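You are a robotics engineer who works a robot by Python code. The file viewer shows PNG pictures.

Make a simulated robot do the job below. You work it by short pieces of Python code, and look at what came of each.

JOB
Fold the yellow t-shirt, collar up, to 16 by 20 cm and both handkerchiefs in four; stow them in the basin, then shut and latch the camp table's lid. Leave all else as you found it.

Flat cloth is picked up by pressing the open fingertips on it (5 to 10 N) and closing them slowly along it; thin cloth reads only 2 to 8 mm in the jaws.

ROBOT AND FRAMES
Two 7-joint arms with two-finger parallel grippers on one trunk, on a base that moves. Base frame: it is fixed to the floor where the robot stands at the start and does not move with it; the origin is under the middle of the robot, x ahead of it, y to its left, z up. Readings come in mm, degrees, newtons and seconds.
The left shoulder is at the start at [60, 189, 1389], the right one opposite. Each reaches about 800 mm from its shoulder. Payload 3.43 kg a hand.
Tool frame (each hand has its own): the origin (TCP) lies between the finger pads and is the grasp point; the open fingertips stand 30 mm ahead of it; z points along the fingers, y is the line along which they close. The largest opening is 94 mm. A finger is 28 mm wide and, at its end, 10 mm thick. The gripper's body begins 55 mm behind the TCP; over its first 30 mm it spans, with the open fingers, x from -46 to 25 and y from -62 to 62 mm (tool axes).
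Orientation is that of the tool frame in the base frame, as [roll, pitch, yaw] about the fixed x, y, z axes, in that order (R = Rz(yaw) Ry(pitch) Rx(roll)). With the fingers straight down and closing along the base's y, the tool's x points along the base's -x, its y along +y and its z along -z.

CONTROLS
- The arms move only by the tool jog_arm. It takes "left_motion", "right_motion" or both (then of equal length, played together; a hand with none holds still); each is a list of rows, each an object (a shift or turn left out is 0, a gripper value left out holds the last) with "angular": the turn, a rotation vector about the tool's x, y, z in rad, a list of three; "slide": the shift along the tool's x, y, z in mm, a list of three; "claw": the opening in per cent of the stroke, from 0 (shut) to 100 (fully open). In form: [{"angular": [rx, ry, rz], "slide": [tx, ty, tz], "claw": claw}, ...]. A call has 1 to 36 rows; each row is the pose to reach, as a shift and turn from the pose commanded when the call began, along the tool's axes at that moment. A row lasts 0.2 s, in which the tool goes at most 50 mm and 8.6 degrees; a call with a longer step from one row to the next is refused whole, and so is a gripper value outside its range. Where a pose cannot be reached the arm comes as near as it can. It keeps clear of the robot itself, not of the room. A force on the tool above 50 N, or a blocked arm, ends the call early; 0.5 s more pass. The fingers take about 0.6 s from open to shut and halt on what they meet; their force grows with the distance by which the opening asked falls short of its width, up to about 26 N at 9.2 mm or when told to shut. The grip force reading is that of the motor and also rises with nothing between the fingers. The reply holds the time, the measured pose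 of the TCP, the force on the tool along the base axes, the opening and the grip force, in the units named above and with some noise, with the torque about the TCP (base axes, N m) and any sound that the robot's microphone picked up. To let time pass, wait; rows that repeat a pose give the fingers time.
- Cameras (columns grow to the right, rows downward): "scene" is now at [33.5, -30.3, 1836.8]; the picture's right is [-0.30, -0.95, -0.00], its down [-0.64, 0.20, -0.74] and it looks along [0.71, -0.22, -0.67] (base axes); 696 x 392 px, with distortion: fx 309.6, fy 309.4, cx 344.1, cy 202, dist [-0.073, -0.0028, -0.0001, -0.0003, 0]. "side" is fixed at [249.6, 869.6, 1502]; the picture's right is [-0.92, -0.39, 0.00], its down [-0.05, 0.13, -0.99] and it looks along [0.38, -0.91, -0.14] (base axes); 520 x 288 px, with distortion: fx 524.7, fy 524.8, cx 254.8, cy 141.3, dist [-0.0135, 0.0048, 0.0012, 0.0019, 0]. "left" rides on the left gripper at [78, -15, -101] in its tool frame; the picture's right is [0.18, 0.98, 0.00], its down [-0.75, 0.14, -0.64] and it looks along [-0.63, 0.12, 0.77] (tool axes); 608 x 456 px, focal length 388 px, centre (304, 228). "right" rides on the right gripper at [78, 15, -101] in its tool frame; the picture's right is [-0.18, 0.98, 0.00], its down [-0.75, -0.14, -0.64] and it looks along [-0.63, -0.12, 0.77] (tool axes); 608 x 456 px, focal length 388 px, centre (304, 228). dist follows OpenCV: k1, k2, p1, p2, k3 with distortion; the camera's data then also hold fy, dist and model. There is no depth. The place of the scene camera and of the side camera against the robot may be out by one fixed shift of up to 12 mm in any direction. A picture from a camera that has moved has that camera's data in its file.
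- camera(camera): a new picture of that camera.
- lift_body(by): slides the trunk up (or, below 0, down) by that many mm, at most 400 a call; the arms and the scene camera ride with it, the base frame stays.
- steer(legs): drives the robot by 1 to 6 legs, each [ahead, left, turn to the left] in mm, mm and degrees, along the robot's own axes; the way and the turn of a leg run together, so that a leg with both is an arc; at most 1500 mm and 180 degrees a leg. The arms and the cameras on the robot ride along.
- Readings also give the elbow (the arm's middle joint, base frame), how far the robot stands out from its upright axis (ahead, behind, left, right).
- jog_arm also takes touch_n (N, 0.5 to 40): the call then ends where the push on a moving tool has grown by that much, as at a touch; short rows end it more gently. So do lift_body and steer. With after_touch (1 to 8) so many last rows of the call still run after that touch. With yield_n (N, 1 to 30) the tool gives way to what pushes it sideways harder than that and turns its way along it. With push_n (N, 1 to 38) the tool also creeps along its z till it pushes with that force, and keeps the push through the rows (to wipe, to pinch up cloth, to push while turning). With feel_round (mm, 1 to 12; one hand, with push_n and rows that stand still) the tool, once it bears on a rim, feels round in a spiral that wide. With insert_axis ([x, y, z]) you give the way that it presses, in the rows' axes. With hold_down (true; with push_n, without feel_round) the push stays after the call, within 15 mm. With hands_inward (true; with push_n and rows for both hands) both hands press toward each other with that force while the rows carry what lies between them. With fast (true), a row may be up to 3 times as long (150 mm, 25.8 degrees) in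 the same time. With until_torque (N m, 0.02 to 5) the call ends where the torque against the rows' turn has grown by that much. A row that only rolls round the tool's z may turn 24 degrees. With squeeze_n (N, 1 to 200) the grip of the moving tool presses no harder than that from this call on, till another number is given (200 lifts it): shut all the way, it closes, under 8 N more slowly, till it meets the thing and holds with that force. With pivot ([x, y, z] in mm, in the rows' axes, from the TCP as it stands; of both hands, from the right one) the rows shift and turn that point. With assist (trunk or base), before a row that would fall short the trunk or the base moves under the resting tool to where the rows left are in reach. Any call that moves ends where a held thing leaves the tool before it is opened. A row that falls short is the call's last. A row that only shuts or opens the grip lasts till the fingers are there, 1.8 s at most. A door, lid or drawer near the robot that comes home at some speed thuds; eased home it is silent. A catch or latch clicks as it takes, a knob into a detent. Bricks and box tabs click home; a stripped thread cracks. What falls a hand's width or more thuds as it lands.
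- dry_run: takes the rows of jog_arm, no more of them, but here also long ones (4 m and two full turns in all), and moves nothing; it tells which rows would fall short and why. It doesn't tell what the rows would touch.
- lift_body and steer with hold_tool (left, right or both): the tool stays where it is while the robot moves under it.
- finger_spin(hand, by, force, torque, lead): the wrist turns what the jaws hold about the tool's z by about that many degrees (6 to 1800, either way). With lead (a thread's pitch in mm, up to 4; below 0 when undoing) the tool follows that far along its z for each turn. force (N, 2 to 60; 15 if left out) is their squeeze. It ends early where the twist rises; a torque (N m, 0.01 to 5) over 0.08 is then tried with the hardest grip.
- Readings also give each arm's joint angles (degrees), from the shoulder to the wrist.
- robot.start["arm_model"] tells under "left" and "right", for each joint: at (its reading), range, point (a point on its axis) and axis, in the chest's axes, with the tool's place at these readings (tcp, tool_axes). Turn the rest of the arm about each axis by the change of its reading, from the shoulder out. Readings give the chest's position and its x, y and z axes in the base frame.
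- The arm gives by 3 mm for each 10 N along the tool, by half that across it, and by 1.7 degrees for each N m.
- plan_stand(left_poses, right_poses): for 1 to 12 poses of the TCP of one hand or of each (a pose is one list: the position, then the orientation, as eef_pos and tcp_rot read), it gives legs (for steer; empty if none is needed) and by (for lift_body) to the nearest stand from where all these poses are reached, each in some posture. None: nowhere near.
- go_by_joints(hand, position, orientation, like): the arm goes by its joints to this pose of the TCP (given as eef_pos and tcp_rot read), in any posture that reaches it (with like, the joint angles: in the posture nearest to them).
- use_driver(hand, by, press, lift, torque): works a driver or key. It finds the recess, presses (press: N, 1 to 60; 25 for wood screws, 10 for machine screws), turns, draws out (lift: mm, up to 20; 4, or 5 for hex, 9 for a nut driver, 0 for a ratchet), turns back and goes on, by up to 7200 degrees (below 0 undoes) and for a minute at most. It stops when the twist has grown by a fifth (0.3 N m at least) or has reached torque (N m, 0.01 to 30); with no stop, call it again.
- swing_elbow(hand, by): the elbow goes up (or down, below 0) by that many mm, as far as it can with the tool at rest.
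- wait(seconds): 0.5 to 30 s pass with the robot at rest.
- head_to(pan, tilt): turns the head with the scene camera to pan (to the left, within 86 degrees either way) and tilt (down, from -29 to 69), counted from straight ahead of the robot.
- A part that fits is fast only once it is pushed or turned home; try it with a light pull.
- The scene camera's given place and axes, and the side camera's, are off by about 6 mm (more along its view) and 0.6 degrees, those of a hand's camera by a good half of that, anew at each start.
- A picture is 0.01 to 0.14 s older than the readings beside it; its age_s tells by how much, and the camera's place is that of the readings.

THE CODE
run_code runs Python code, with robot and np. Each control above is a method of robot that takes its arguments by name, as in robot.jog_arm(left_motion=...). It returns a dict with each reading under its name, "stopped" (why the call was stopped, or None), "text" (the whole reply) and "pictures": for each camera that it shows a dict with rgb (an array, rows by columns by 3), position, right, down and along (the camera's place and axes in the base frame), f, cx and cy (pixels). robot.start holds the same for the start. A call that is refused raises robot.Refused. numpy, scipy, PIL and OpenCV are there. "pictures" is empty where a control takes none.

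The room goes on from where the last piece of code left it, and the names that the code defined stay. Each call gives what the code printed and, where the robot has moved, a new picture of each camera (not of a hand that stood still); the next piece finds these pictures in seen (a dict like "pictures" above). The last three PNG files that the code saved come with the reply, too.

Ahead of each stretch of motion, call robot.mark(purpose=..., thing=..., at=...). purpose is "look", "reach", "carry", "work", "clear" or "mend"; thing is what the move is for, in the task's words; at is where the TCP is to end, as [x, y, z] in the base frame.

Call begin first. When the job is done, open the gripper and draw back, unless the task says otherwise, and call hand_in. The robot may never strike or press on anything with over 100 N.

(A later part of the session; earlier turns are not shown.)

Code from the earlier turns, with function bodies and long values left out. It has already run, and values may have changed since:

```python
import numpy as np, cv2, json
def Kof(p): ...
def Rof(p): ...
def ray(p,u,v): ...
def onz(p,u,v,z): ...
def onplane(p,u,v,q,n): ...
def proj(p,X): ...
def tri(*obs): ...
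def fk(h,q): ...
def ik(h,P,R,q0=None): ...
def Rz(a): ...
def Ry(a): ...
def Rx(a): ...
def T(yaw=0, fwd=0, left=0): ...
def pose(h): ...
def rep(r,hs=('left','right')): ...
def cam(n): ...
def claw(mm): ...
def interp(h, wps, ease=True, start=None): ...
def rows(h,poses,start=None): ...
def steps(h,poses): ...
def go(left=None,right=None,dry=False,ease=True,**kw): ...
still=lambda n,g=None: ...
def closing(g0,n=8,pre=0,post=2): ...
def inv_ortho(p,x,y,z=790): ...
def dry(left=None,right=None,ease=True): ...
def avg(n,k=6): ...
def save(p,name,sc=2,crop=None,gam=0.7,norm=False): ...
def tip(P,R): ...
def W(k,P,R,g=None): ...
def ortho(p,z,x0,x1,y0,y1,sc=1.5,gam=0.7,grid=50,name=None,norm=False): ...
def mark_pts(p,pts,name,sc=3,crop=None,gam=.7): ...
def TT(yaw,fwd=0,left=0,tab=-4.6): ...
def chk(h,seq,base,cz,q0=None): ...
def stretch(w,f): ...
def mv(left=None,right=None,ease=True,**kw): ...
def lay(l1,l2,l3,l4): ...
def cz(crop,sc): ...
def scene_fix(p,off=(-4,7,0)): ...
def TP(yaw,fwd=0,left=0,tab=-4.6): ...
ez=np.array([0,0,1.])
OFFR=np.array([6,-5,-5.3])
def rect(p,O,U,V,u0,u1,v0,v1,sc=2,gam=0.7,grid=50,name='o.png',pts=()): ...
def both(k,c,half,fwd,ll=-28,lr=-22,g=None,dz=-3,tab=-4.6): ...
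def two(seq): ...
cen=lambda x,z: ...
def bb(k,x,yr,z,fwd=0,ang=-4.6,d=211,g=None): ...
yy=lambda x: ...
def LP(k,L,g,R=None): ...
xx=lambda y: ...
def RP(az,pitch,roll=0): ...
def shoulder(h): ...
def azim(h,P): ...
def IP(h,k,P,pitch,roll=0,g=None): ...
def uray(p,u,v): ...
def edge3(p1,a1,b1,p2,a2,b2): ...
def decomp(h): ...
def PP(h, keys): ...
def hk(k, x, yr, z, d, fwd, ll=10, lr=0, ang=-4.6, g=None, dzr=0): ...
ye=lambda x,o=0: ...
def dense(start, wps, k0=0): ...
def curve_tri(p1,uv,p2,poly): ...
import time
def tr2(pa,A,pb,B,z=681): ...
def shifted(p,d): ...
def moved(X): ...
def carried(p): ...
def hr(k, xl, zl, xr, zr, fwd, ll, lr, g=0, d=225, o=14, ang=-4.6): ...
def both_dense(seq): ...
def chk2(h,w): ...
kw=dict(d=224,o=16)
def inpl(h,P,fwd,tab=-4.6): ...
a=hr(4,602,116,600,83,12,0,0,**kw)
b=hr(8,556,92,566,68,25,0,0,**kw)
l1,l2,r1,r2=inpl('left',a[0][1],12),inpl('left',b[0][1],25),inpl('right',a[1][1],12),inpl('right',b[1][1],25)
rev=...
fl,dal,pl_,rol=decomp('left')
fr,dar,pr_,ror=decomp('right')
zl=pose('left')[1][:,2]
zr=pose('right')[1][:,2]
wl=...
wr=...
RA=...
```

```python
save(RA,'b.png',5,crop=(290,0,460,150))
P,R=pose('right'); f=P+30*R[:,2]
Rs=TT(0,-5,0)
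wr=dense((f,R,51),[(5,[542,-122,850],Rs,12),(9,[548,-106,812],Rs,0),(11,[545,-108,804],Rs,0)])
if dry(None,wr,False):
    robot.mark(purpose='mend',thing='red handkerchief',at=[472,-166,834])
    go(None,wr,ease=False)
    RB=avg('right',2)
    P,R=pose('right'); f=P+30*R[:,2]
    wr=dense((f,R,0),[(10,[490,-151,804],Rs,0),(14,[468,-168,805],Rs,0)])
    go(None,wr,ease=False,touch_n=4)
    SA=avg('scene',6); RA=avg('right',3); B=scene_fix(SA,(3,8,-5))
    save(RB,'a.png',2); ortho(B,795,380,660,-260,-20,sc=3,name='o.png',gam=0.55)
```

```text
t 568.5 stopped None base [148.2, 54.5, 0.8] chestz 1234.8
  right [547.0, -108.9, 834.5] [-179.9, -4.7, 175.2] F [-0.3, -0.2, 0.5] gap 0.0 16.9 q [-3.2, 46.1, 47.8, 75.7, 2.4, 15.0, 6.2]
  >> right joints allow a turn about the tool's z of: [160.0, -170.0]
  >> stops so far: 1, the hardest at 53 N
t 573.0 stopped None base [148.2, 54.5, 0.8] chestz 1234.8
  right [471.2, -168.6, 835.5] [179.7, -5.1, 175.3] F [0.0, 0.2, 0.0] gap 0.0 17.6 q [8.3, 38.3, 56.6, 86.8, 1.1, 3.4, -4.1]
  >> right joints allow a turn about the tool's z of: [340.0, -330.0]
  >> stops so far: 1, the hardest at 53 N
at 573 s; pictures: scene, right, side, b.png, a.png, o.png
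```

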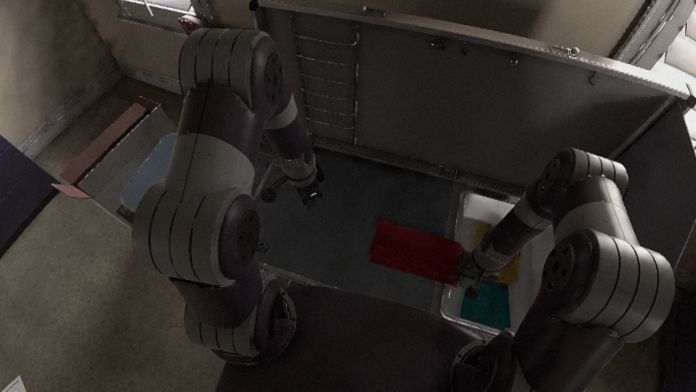

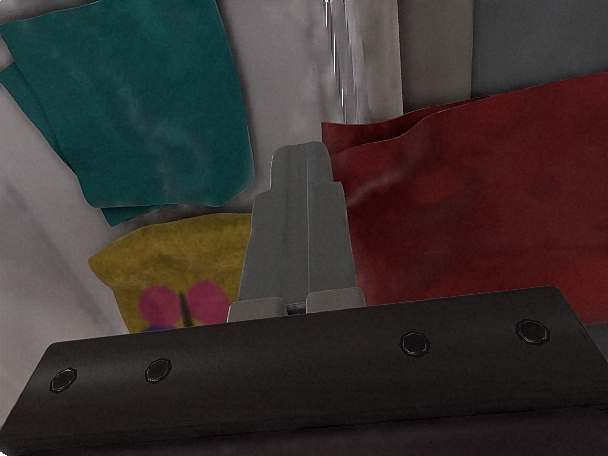

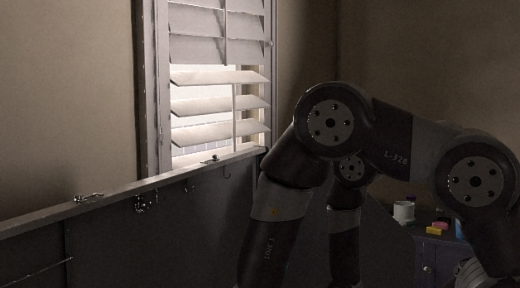

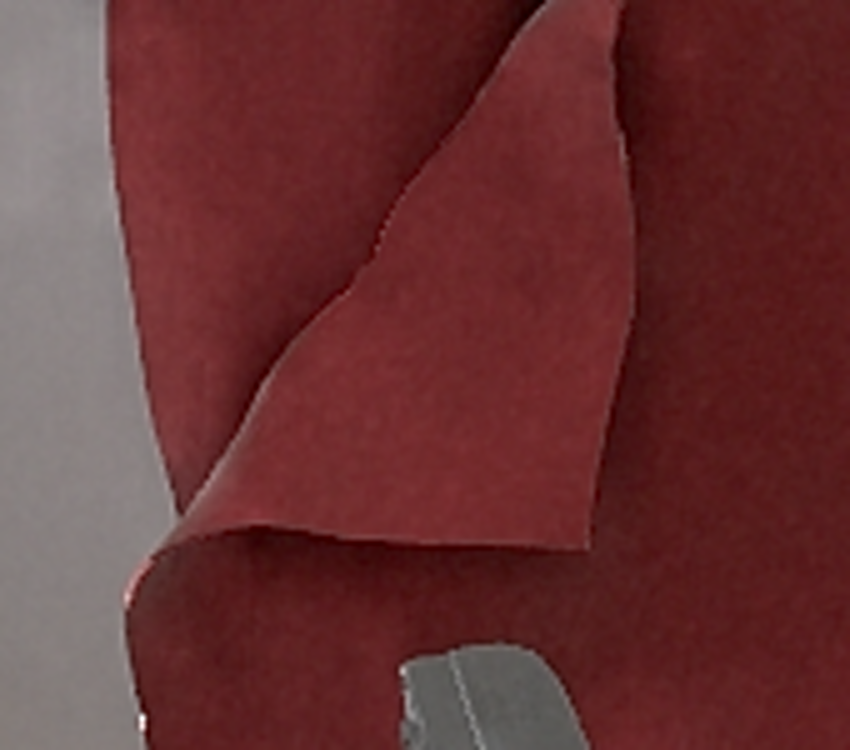

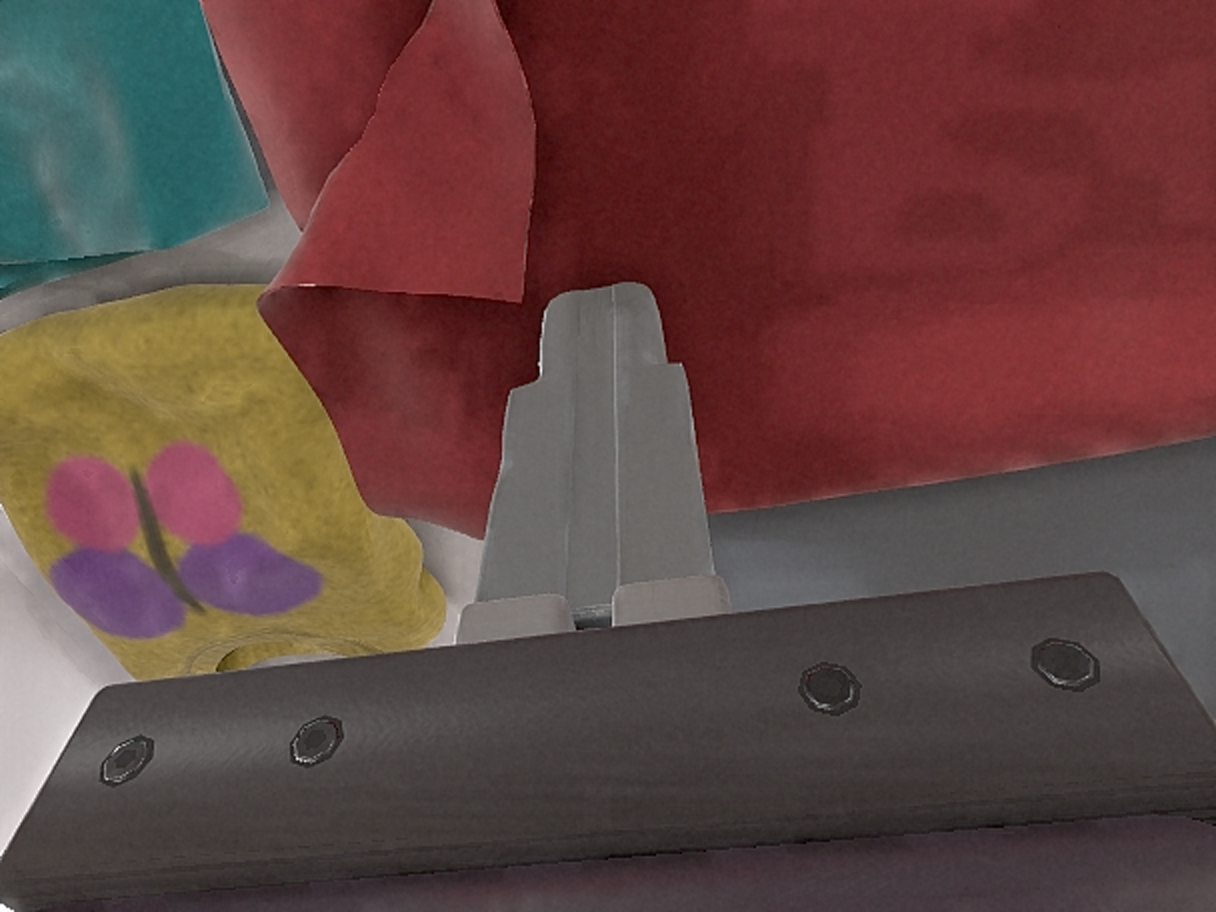

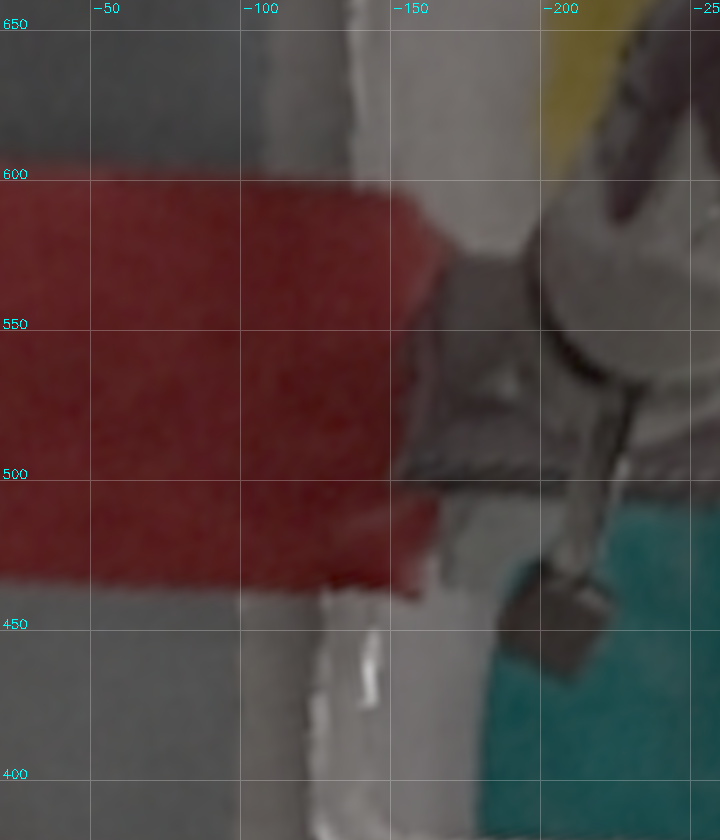

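```python
Rc=TT(0,-8,38)
P,R=pose('right'); f=P+30*R[:,2]
def LPf(k,L,g,R=None):
    R=Rc if R is None else R
    return (k,np.array(L,float)+g/2*R[:,1],R,g)
wr=dense((f,R,0),[(3,[472,-190,815],TT(0,-6,6),6),(8,[505,-200,815],TT(0,-8,26),44),LPf(13,[527,-203,778],68)])
print(chk2('right',wr))
if dry(None,wr,False):
    robot.mark(purpose='reach',thing='red handkerchief',at=list(wr[-1][1]))
    go(None,wr,ease=False)
    RB=avg('right',3); SA=avg('scene',6); B=scene_fix(SA,(3,8,-5))
    save(RB,'a.png',2); ortho(B,795,380,660,-260,-20,sc=3,name='o.png',gam=0.55); ortho(RB,797,420,620,-220,-80,sc=4,name='o2.png',grid=10)
```

```text
[(0, 0, 8, 13, -18), (0, 0, 11, 17, -26), (0, 0, 14, 20, -32), (0, 0, 19, 25, -40), (0, 0, 24, 28, -46), (0, 0, 29, 30, -50), (0, 0, 35, 31, -52), (0, 0, 40, 32, -55), (0, 0, 43, 33, -56), (0, 0, 45, 35, -57), (0, 0, 48, 37, -58), (0, 0, 50, 38, -59), (0, 0, 53, 39, -60)]
t 575.9 stopped None base [148.2, 54.5, 0.8] chestz 1232.8
  right [532.3, -195.1, 822.1] [141.9, -6.8, -179.3] F [-0.2, 0.2, 0.2] gap 67.9 0.0 q [29.3, 58.0, 52.7, 50.8, 38.9, 51.7, -60.6]
  >> right joints allow a turn about the tool's z of: [240.0, -110.0]
  >> stops so far: 1, the hardest at 53 N
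at 576 s; pictures: scene, right, side, a.png, o.png, o2.png
```

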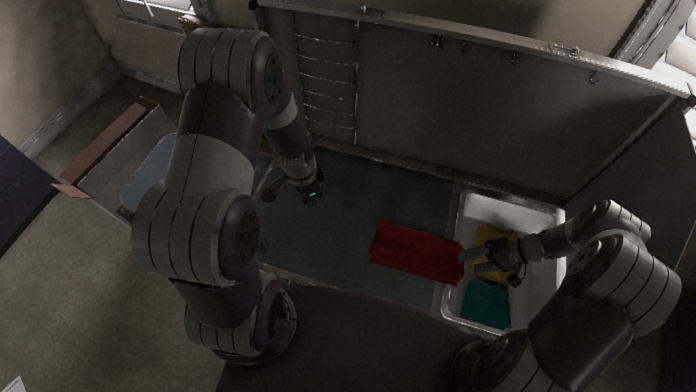

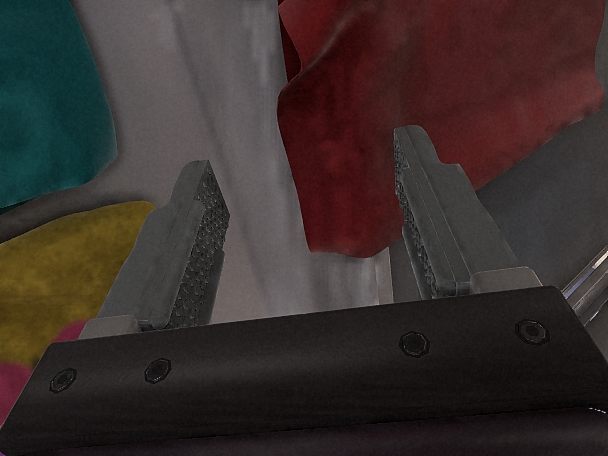

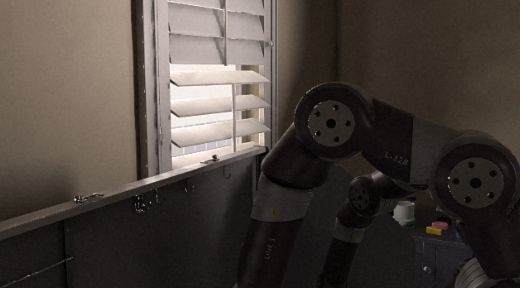

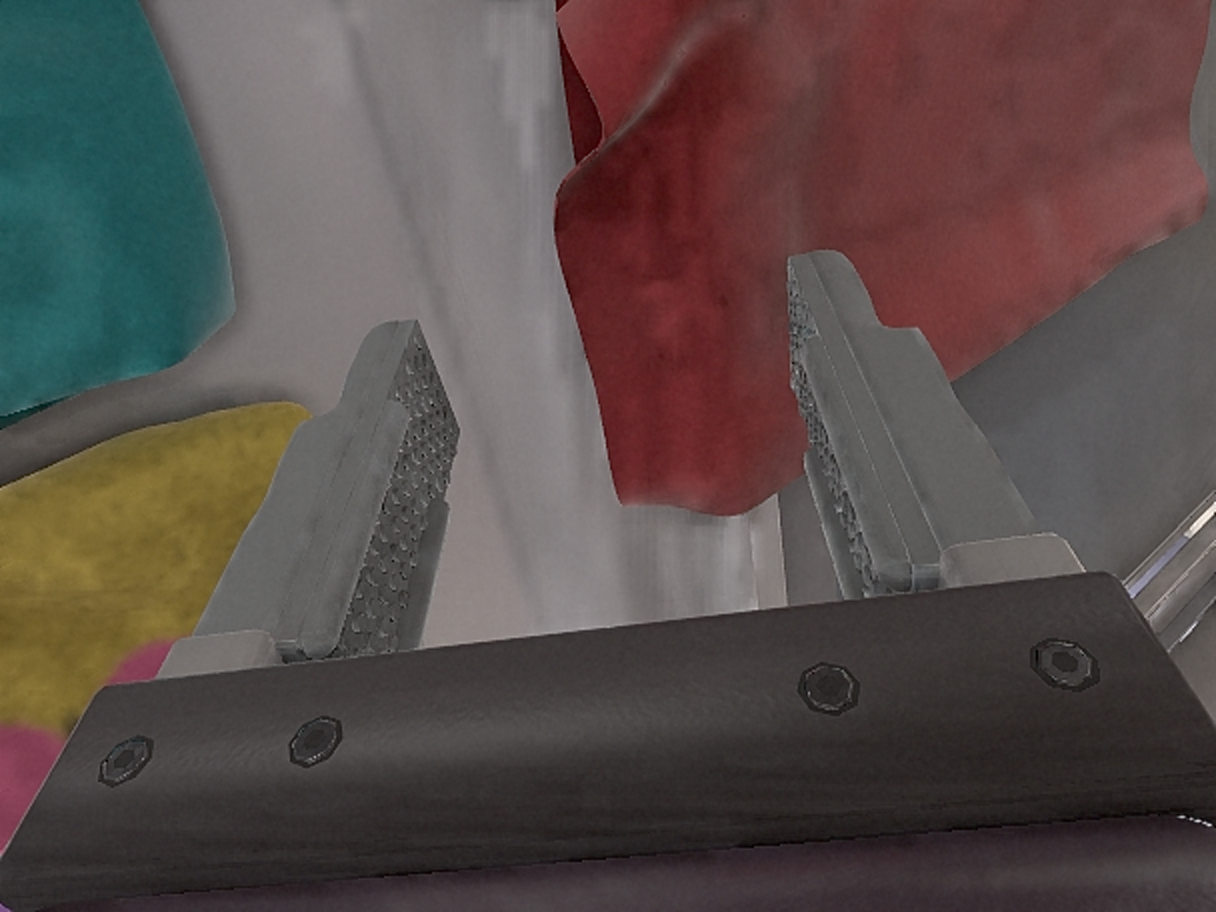

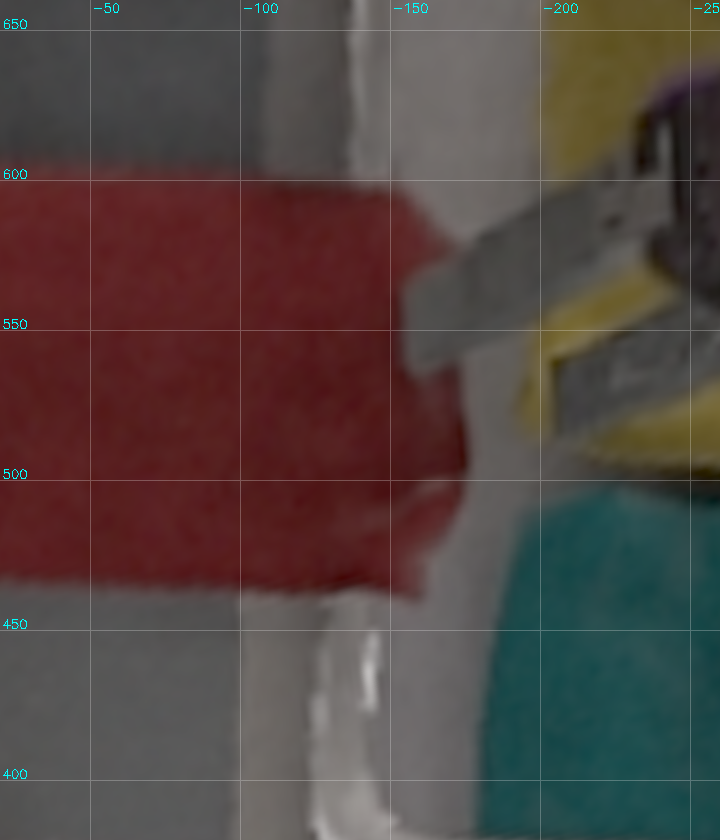

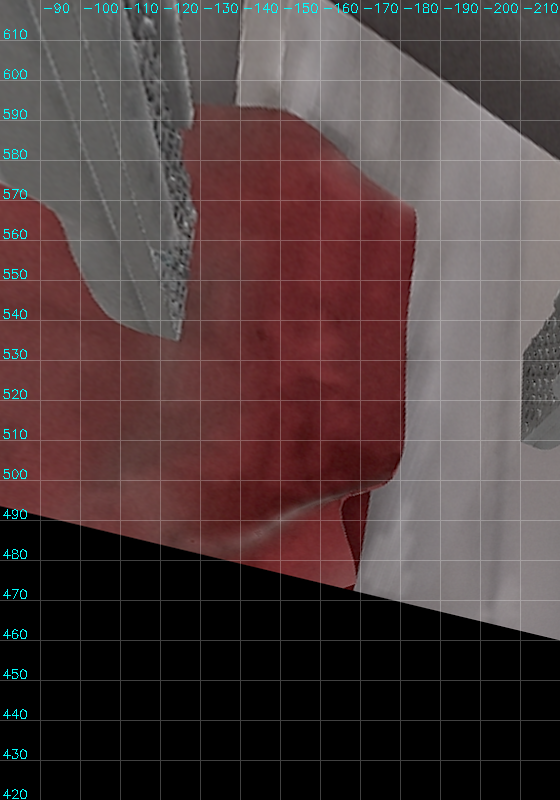

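```python
P,R=pose('right'); f=P+30*R[:,2]
wr=dense((f,R,68),[LPf(3,[527,-181,767],68),LPf(6,[527,-159.5,765],68),LPf(9,[527,-156.5,778],58),LPf(13,[527,-156.5,800],40),LPf(17,[527,-158,804],12),LPf(20,[527,-158,805],0),LPf(22,[527,-158,805],0)])
if dry(None,wr,False):
    robot.mark(purpose='reach',thing='red handkerchief',at=list(wr[-1][1]))
    go(None,wr,ease=False,touch_n=5,squeeze_n=16)
    RB=avg('right',3); SA=avg('scene',6); B=scene_fix(SA,(3,8,-5))
    save(RB,'a.png',3,crop=(150,0,480,260)); ortho(B,795,380,660,-260,-20,sc=3,name='o.png',gam=0.55)
```

```text
t 581.7 stopped None base [148.2, 54.5, 0.8] chestz 1232.8
  right [529.3, -176.4, 828.3] [141.4, -5.8, -179.9] F [0.1, 1.1, 2.7] gap 2.5 16.0 q [27.5, 54.4, 55.8, 53.4, 43.0, 49.7, -63.1]
  >> right joints allow a turn about the tool's z of: [240.0, -110.0]
  >> stops so far: 1, the hardest at 53 N
at 582 s; pictures: scene, right, side, a.png, o.png
```

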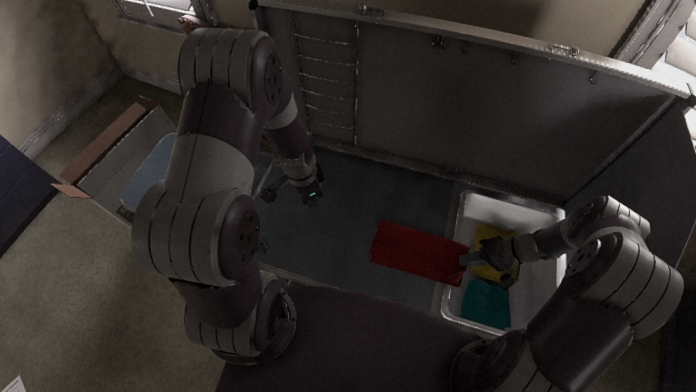

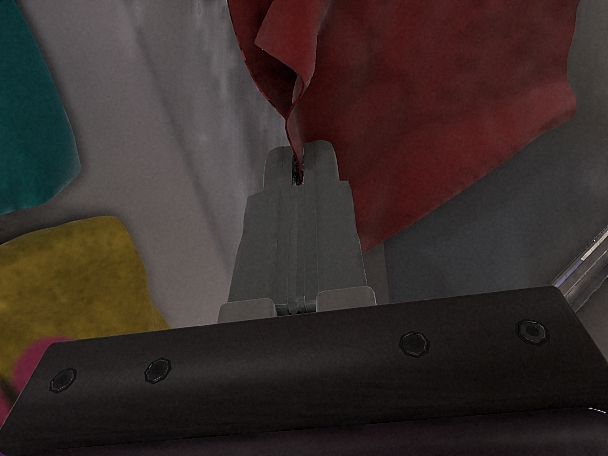

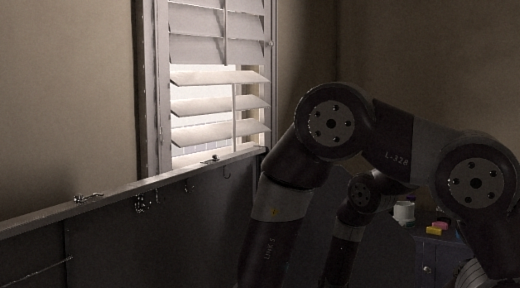

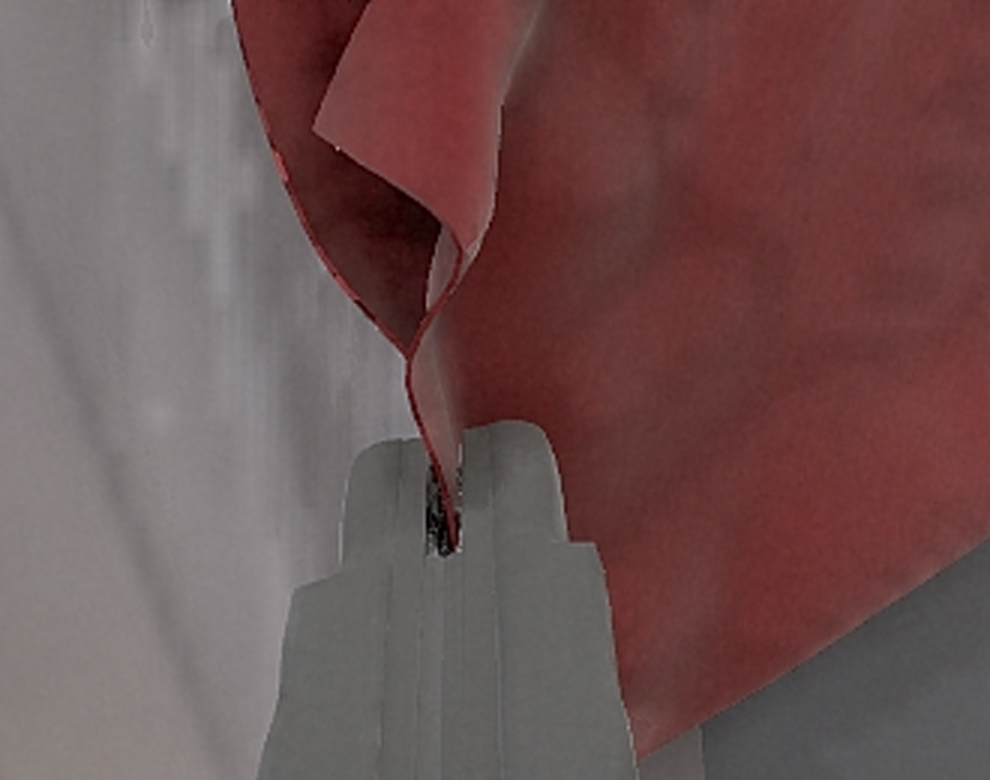

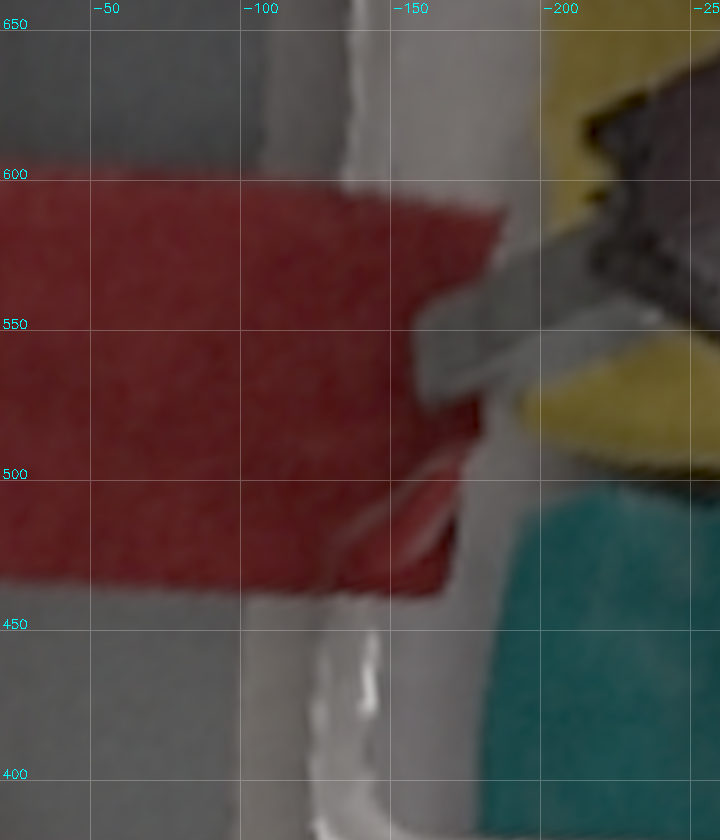

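```python
P,R=pose('right'); f=P+30*R[:,2]
wr=dense((f,R,0),[(5,[518,-172,885],TT(0,-7,28),0),(11,[500,-188,990],TT(0,-6,14),0),(16,[486,-212,1060],TT(0,-5,5),0),(22,[480,-305,1040],TT(0,-5,-2),0),(29,[476,-376,962],TT(0,-5,-5),0)])
print(chk2('right',wr)[::2])
if dry(None,wr,False):
    robot.mark(purpose='carry',thing='red handkerchief',at=list(wr[-1][1]))
    go(None,wr,ease=False); time.sleep(1.0)
    RB=avg('right',3); SA=avg('scene',6); B=scene_fix(SA,(3,8,-5))
    save(RB,'a.png',2); save(SA,'s.png',7,crop=(440,210,580,345),gam=0.55)
```

```text
[(0, 0, 48, 42, -62), (0, 0, 44, 40, -59), (0, 0, 42, 36, -54), (0, 0, 40, 31, -48), (0, 0, 39, 26, -40), (0, 0, 39, 19, -32), (0, 0, 42, 13, -26), (0, 0, 44, 8, -20), (0, 0, 44, 3, -18), (0, 0, 43, 0, -19), (0, 0, 42, -4, -20), (0, 0, 40, -7, -21), (0, 0, 36, -9, -23), (0, 0, 33, -11, -23), (0, 0, 32, -13, -22)]
t 587.9 stopped None base [148.2, 54.5, 0.8] chestz 1237.8
  right [479.3, -373.3, 991.9] [-174.7, -5.0, 174.9] F [0.2, -0.1, 0.2] gap 2.2 15.9 q [38.2, 16.6, 51.2, 84.1, -14.4, 30.2, -20.1]
  >> right joints allow a turn about the tool's z of: [190.0, -150.0]
  >> stops so far: 1, the hardest at 53 N
at 589 s; pictures: scene, right, side, a.png, s.png
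```

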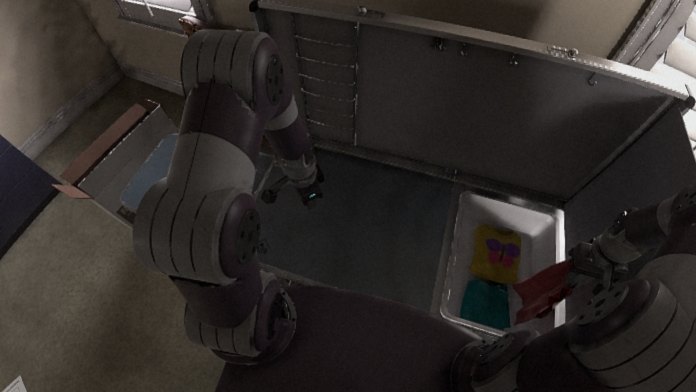

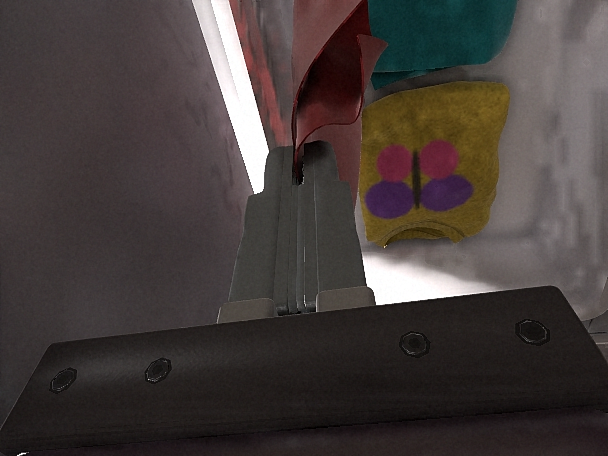

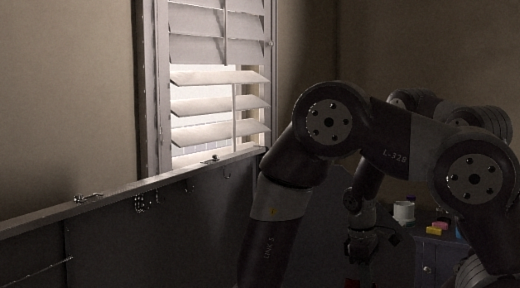

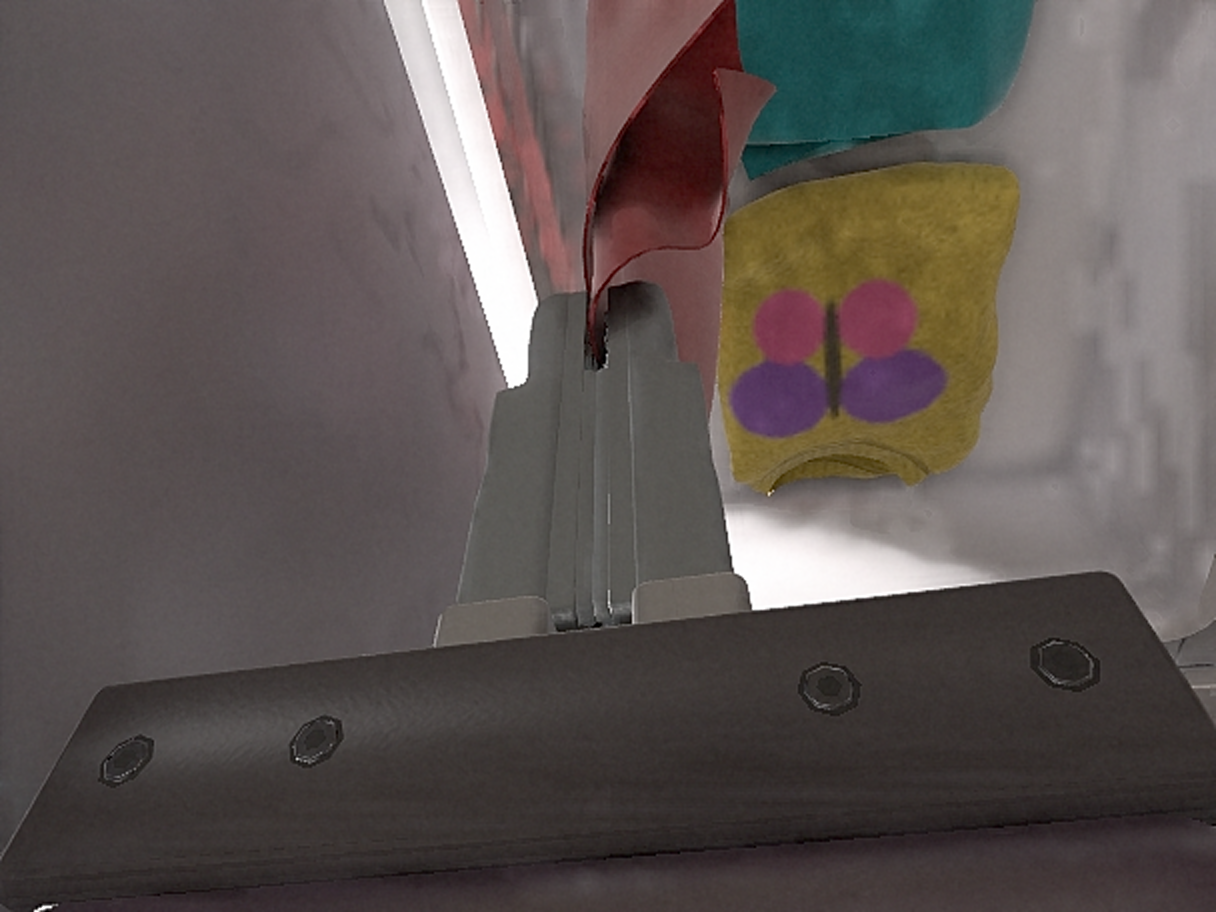

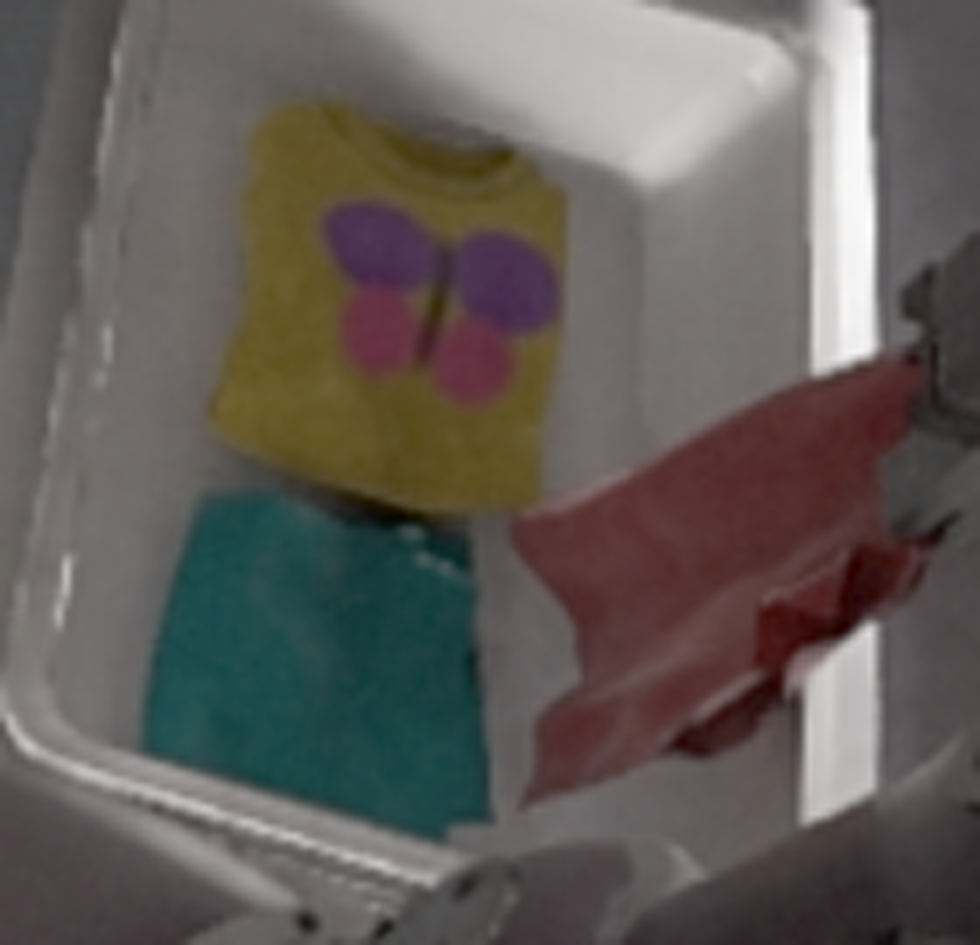

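```python
cs=cz((440,210),7)
for a in [(512,520),(560,600),(580,670),(540,715),(522,805),(690,757)]:
    print(a,onz(B,*cs(*a),712),onz(B,*cs(*a),725))
P,R=pose('right'); f=P+30*R[:,2]
rect(B,f,Rz(-4.6)@np.array([1.,0,0]),-ez,-130,130,-50,300,sc=2.6,pts=[f],name='o.png',gam=0.55)
```

```text
(512, 520) [ 543.3 -359.3  712. ] [ 538.1 -353.2  725. ]
(560, 600) [ 512.1 -381.6  712. ] [ 507.3 -375.2  725. ]
(580, 670) [ 483.1 -391.   712. ] [ 478.7 -384.4  725. ]
(540, 715) [ 459.2 -373.8  712. ] [ 455.2 -367.5  725. ]
(522, 805) [ 419.3 -367.1  712. ] [ 415.8 -361.   725. ]
(690, 757) [ 456.9 -439.9  712. ] [ 452.9 -432.7  725. ]
at 589 s; pictures: o.png
```

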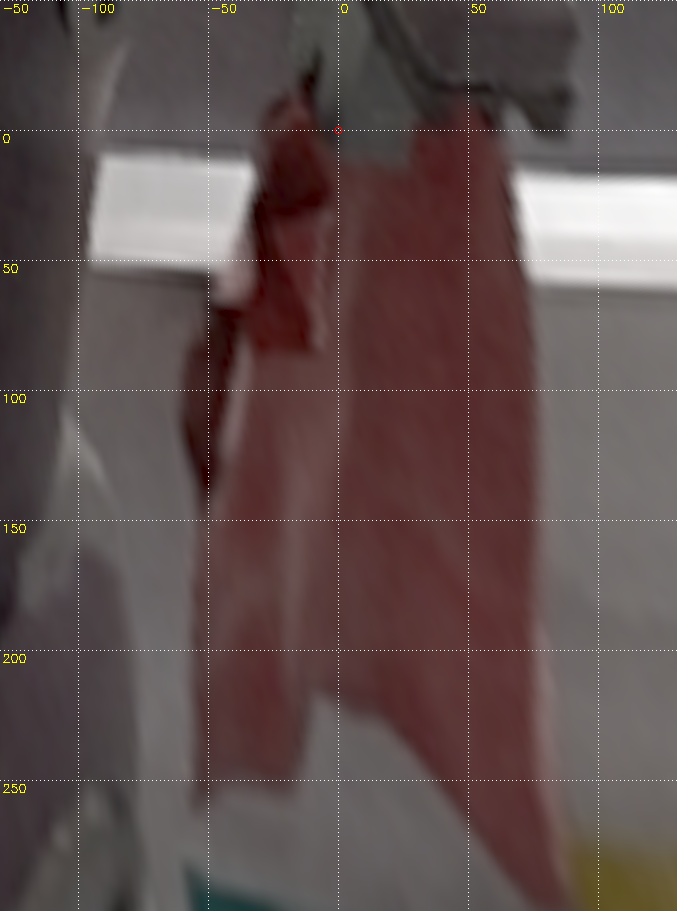

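```python
wr=dense((f,R,0),[(4,[474,-342,941],TT(0,-5,-3),0),(8,[476,-283,911],TT(0,-5,0),0),(16,[479,-174,816],TT(0,-5,6),0)])
if dry(None,wr,False):
    robot.mark(purpose='work',thing='red handkerchief',at=list(wr[-1][1]))
    go(None,wr,ease=False)
    RB=avg('right',3); SA=avg('scene',6); B=scene_fix(SA,(3,8,-5))
    ortho(B,690,360,620,-460,-120,sc=3,name='o.png',gam=0.55); ortho(RB,690,360,620,-460,-120,sc=3,name='o2.png')
```

```text
t 592.5 stopped None base [148.2, 54.5, 0.8] chestz 1238.5
  right [481.1, -176.1, 847.1] [173.8, -5.0, 176.1] F [0.3, -0.1, 0.1] gap 2.2 16.4 q [13.5, 31.7, 66.5, 76.8, 26.1, 12.1, -34.6]
  >> right joints allow a turn about the tool's z of: [310.0, -150.0]
  >> stops so far: 1, the hardest at 53 N
at 593 s; pictures: scene, right, side, o.png, o2.png
```

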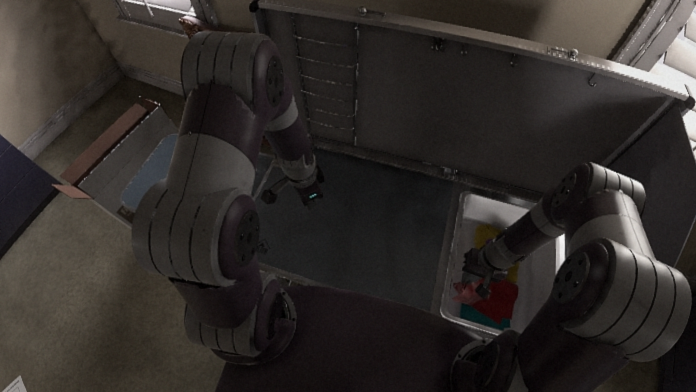

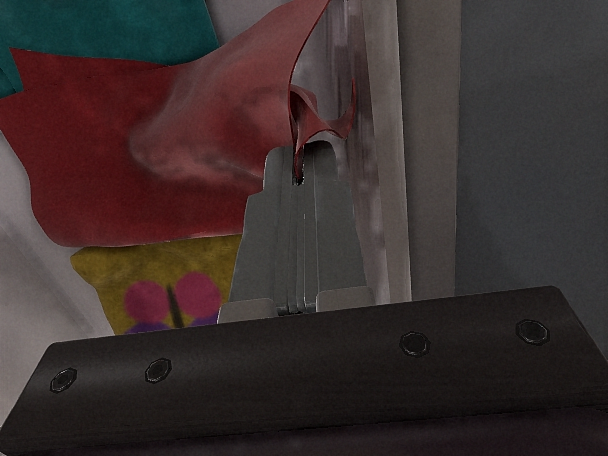

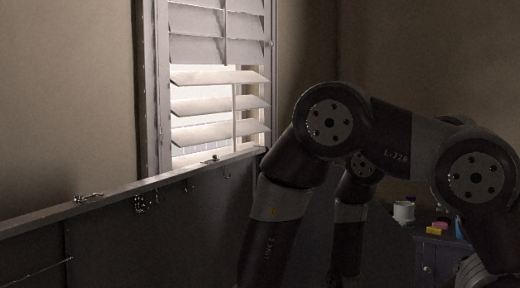

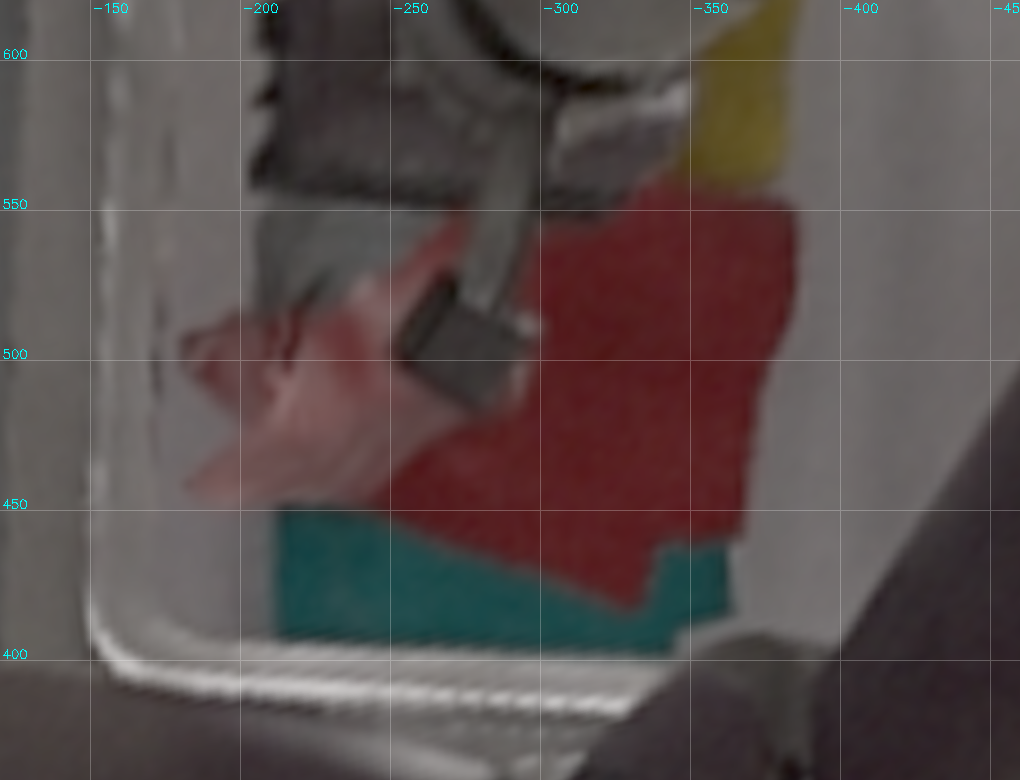

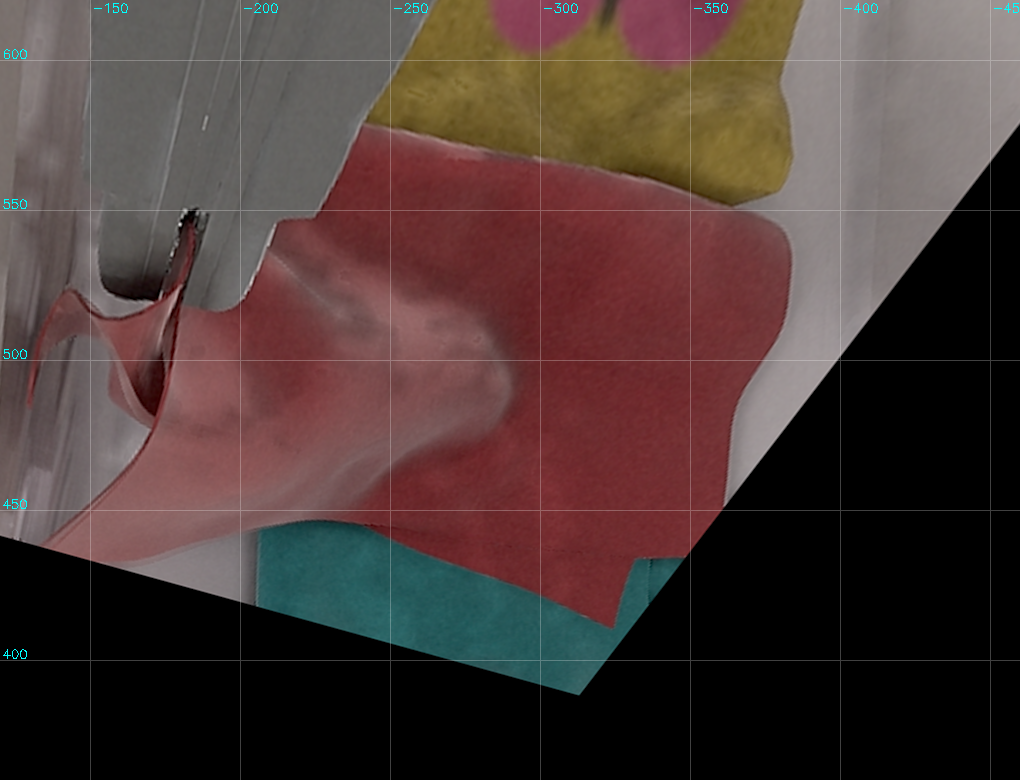

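```python
P,R=pose('right'); f=P+30*R[:,2]
wr=dense((f,R,0),[(3,[470,-163,838],TT(0,-5,7),0),(7,[462,-152,853],TT(0,-5,8),0)])
if dry(None,wr,False):
    robot.mark(purpose='work',thing='red handkerchief',at=[466,-240,818])
    go(None,wr,ease=False)
    RB=avg('right',3); SA=avg('scene',6); B=scene_fix(SA,(3,8,-5))
    ortho(B,690,360,620,-460,-120,sc=3,name='o.png',gam=0.55); ortho(RB,690,360,620,-460,-120,sc=3,name='o2.png')
```

```text
t 594.5 stopped None base [148.2, 54.5, 0.8] chestz 1238.5
  right [463.7, -156.9, 882.0] [172.1, -5.1, 176.1] F [0.2, -0.2, -0.1] gap 2.2 15.5 q [11.6, 19.7, 71.4, 82.9, 31.6, 13.9, -38.0]
  >> right joints allow a turn about the tool's z of: [310.0, -150.0]
  >> stops so far: 1, the hardest at 53 N
at 595 s; pictures: scene, right, side, o.png, o2.png
```

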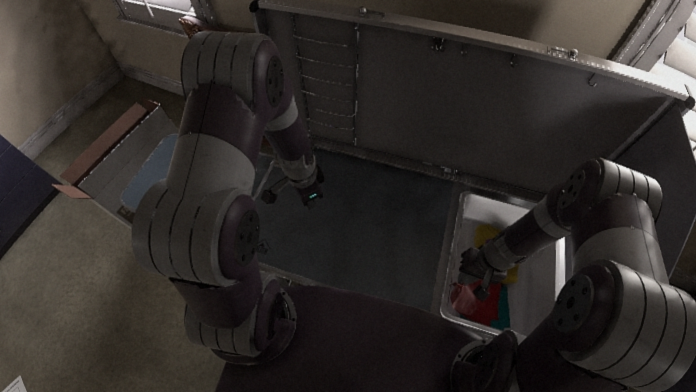

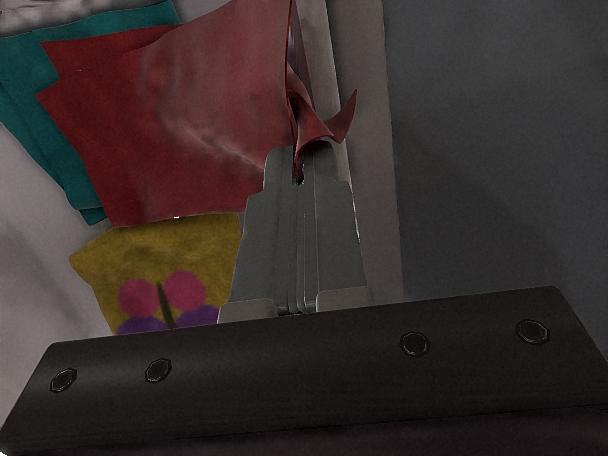

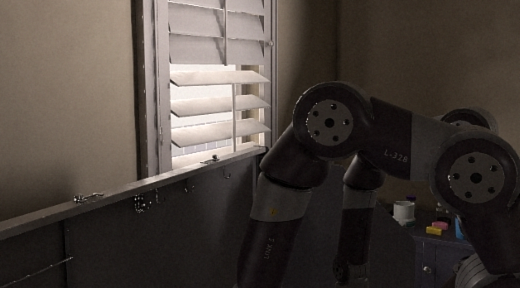

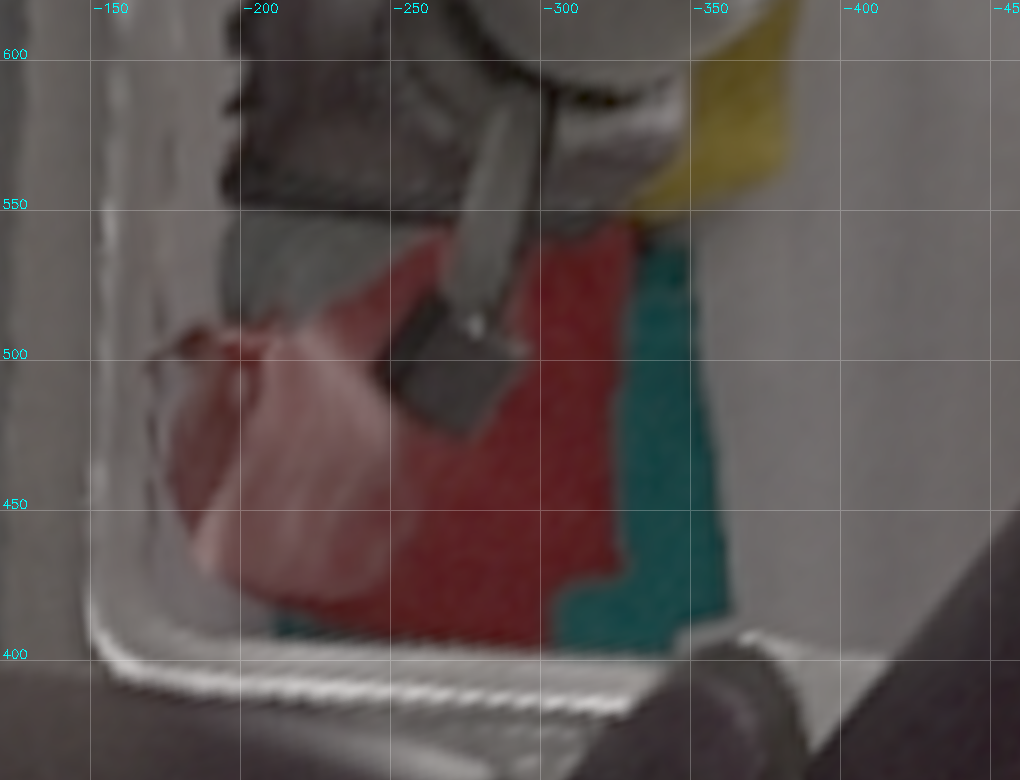

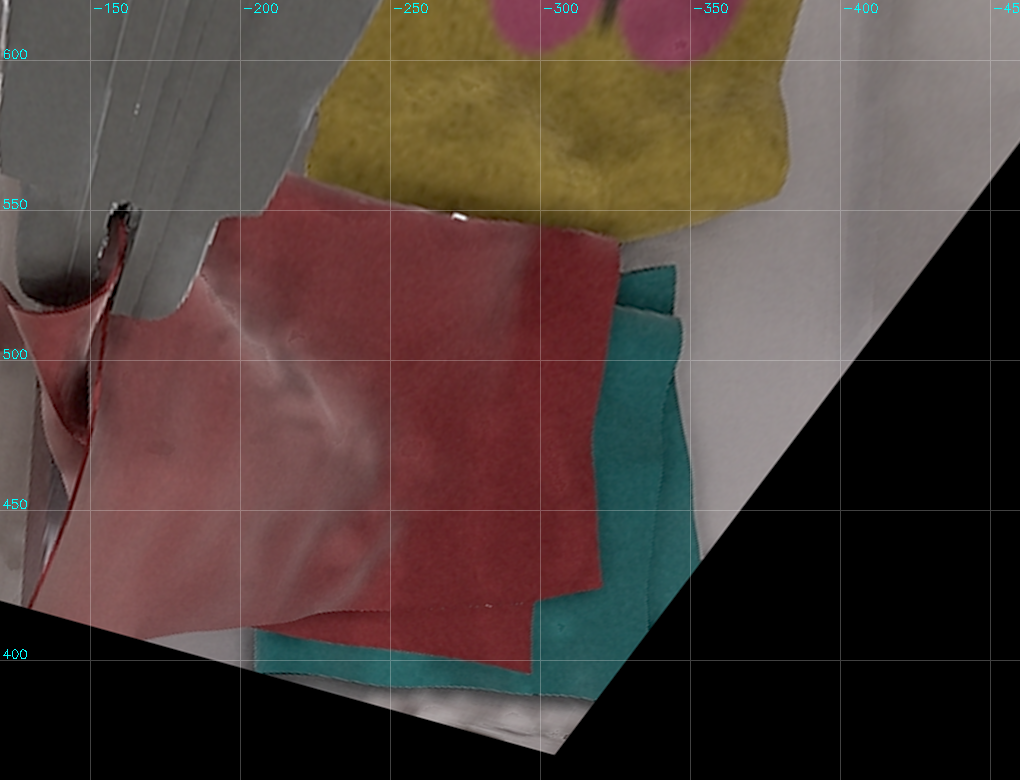

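```python
P,R=pose('right'); f=P+30*R[:,2]
wr=dense((f,R,0),[(4,[470,-190,826],TT(0,-5,11),0),(7,[476,-224,797],TT(0,-5,16),0),(10,[480,-259,774],TT(0,-5,21),0),(13,[481,-289,750],TT(0,-5,23),0),(16,[481,-302,729],TT(0,-5,23),0),(19,[481,-299,713],TT(0,-5,24),0)])
if dry(None,wr,False):
    robot.mark(purpose='work',thing='red handkerchief',at=list(wr[-1][1]))
    go(None,wr,ease=False)
    RB=avg('right',3); SA=avg('scene',6); B=scene_fix(SA,(3,8,-5))
    ortho(B,695,360,620,-460,-120,sc=3,name='o.png',gam=0.55); ortho(RB,695,360,620,-460,-120,sc=3,name='o2.png')
```

```text
t 599.2 stopped None base [148.2, 54.5, 0.8] chestz 1238.6
  right [483.0, -311.5, 739.8] [155.9, -4.5, 177.4] F [-0.2, -0.2, 0.0] gap 2.2 15.9 q [43.3, 71.8, 51.6, 37.5, 24.0, 40.8, -60.4]
  >> right joints allow a turn about the tool's z of: [240.0, -110.0]
  >> stops so far: 1, the hardest at 53 N
at 599 s; pictures: scene, right, side, o.png, o2.png
```

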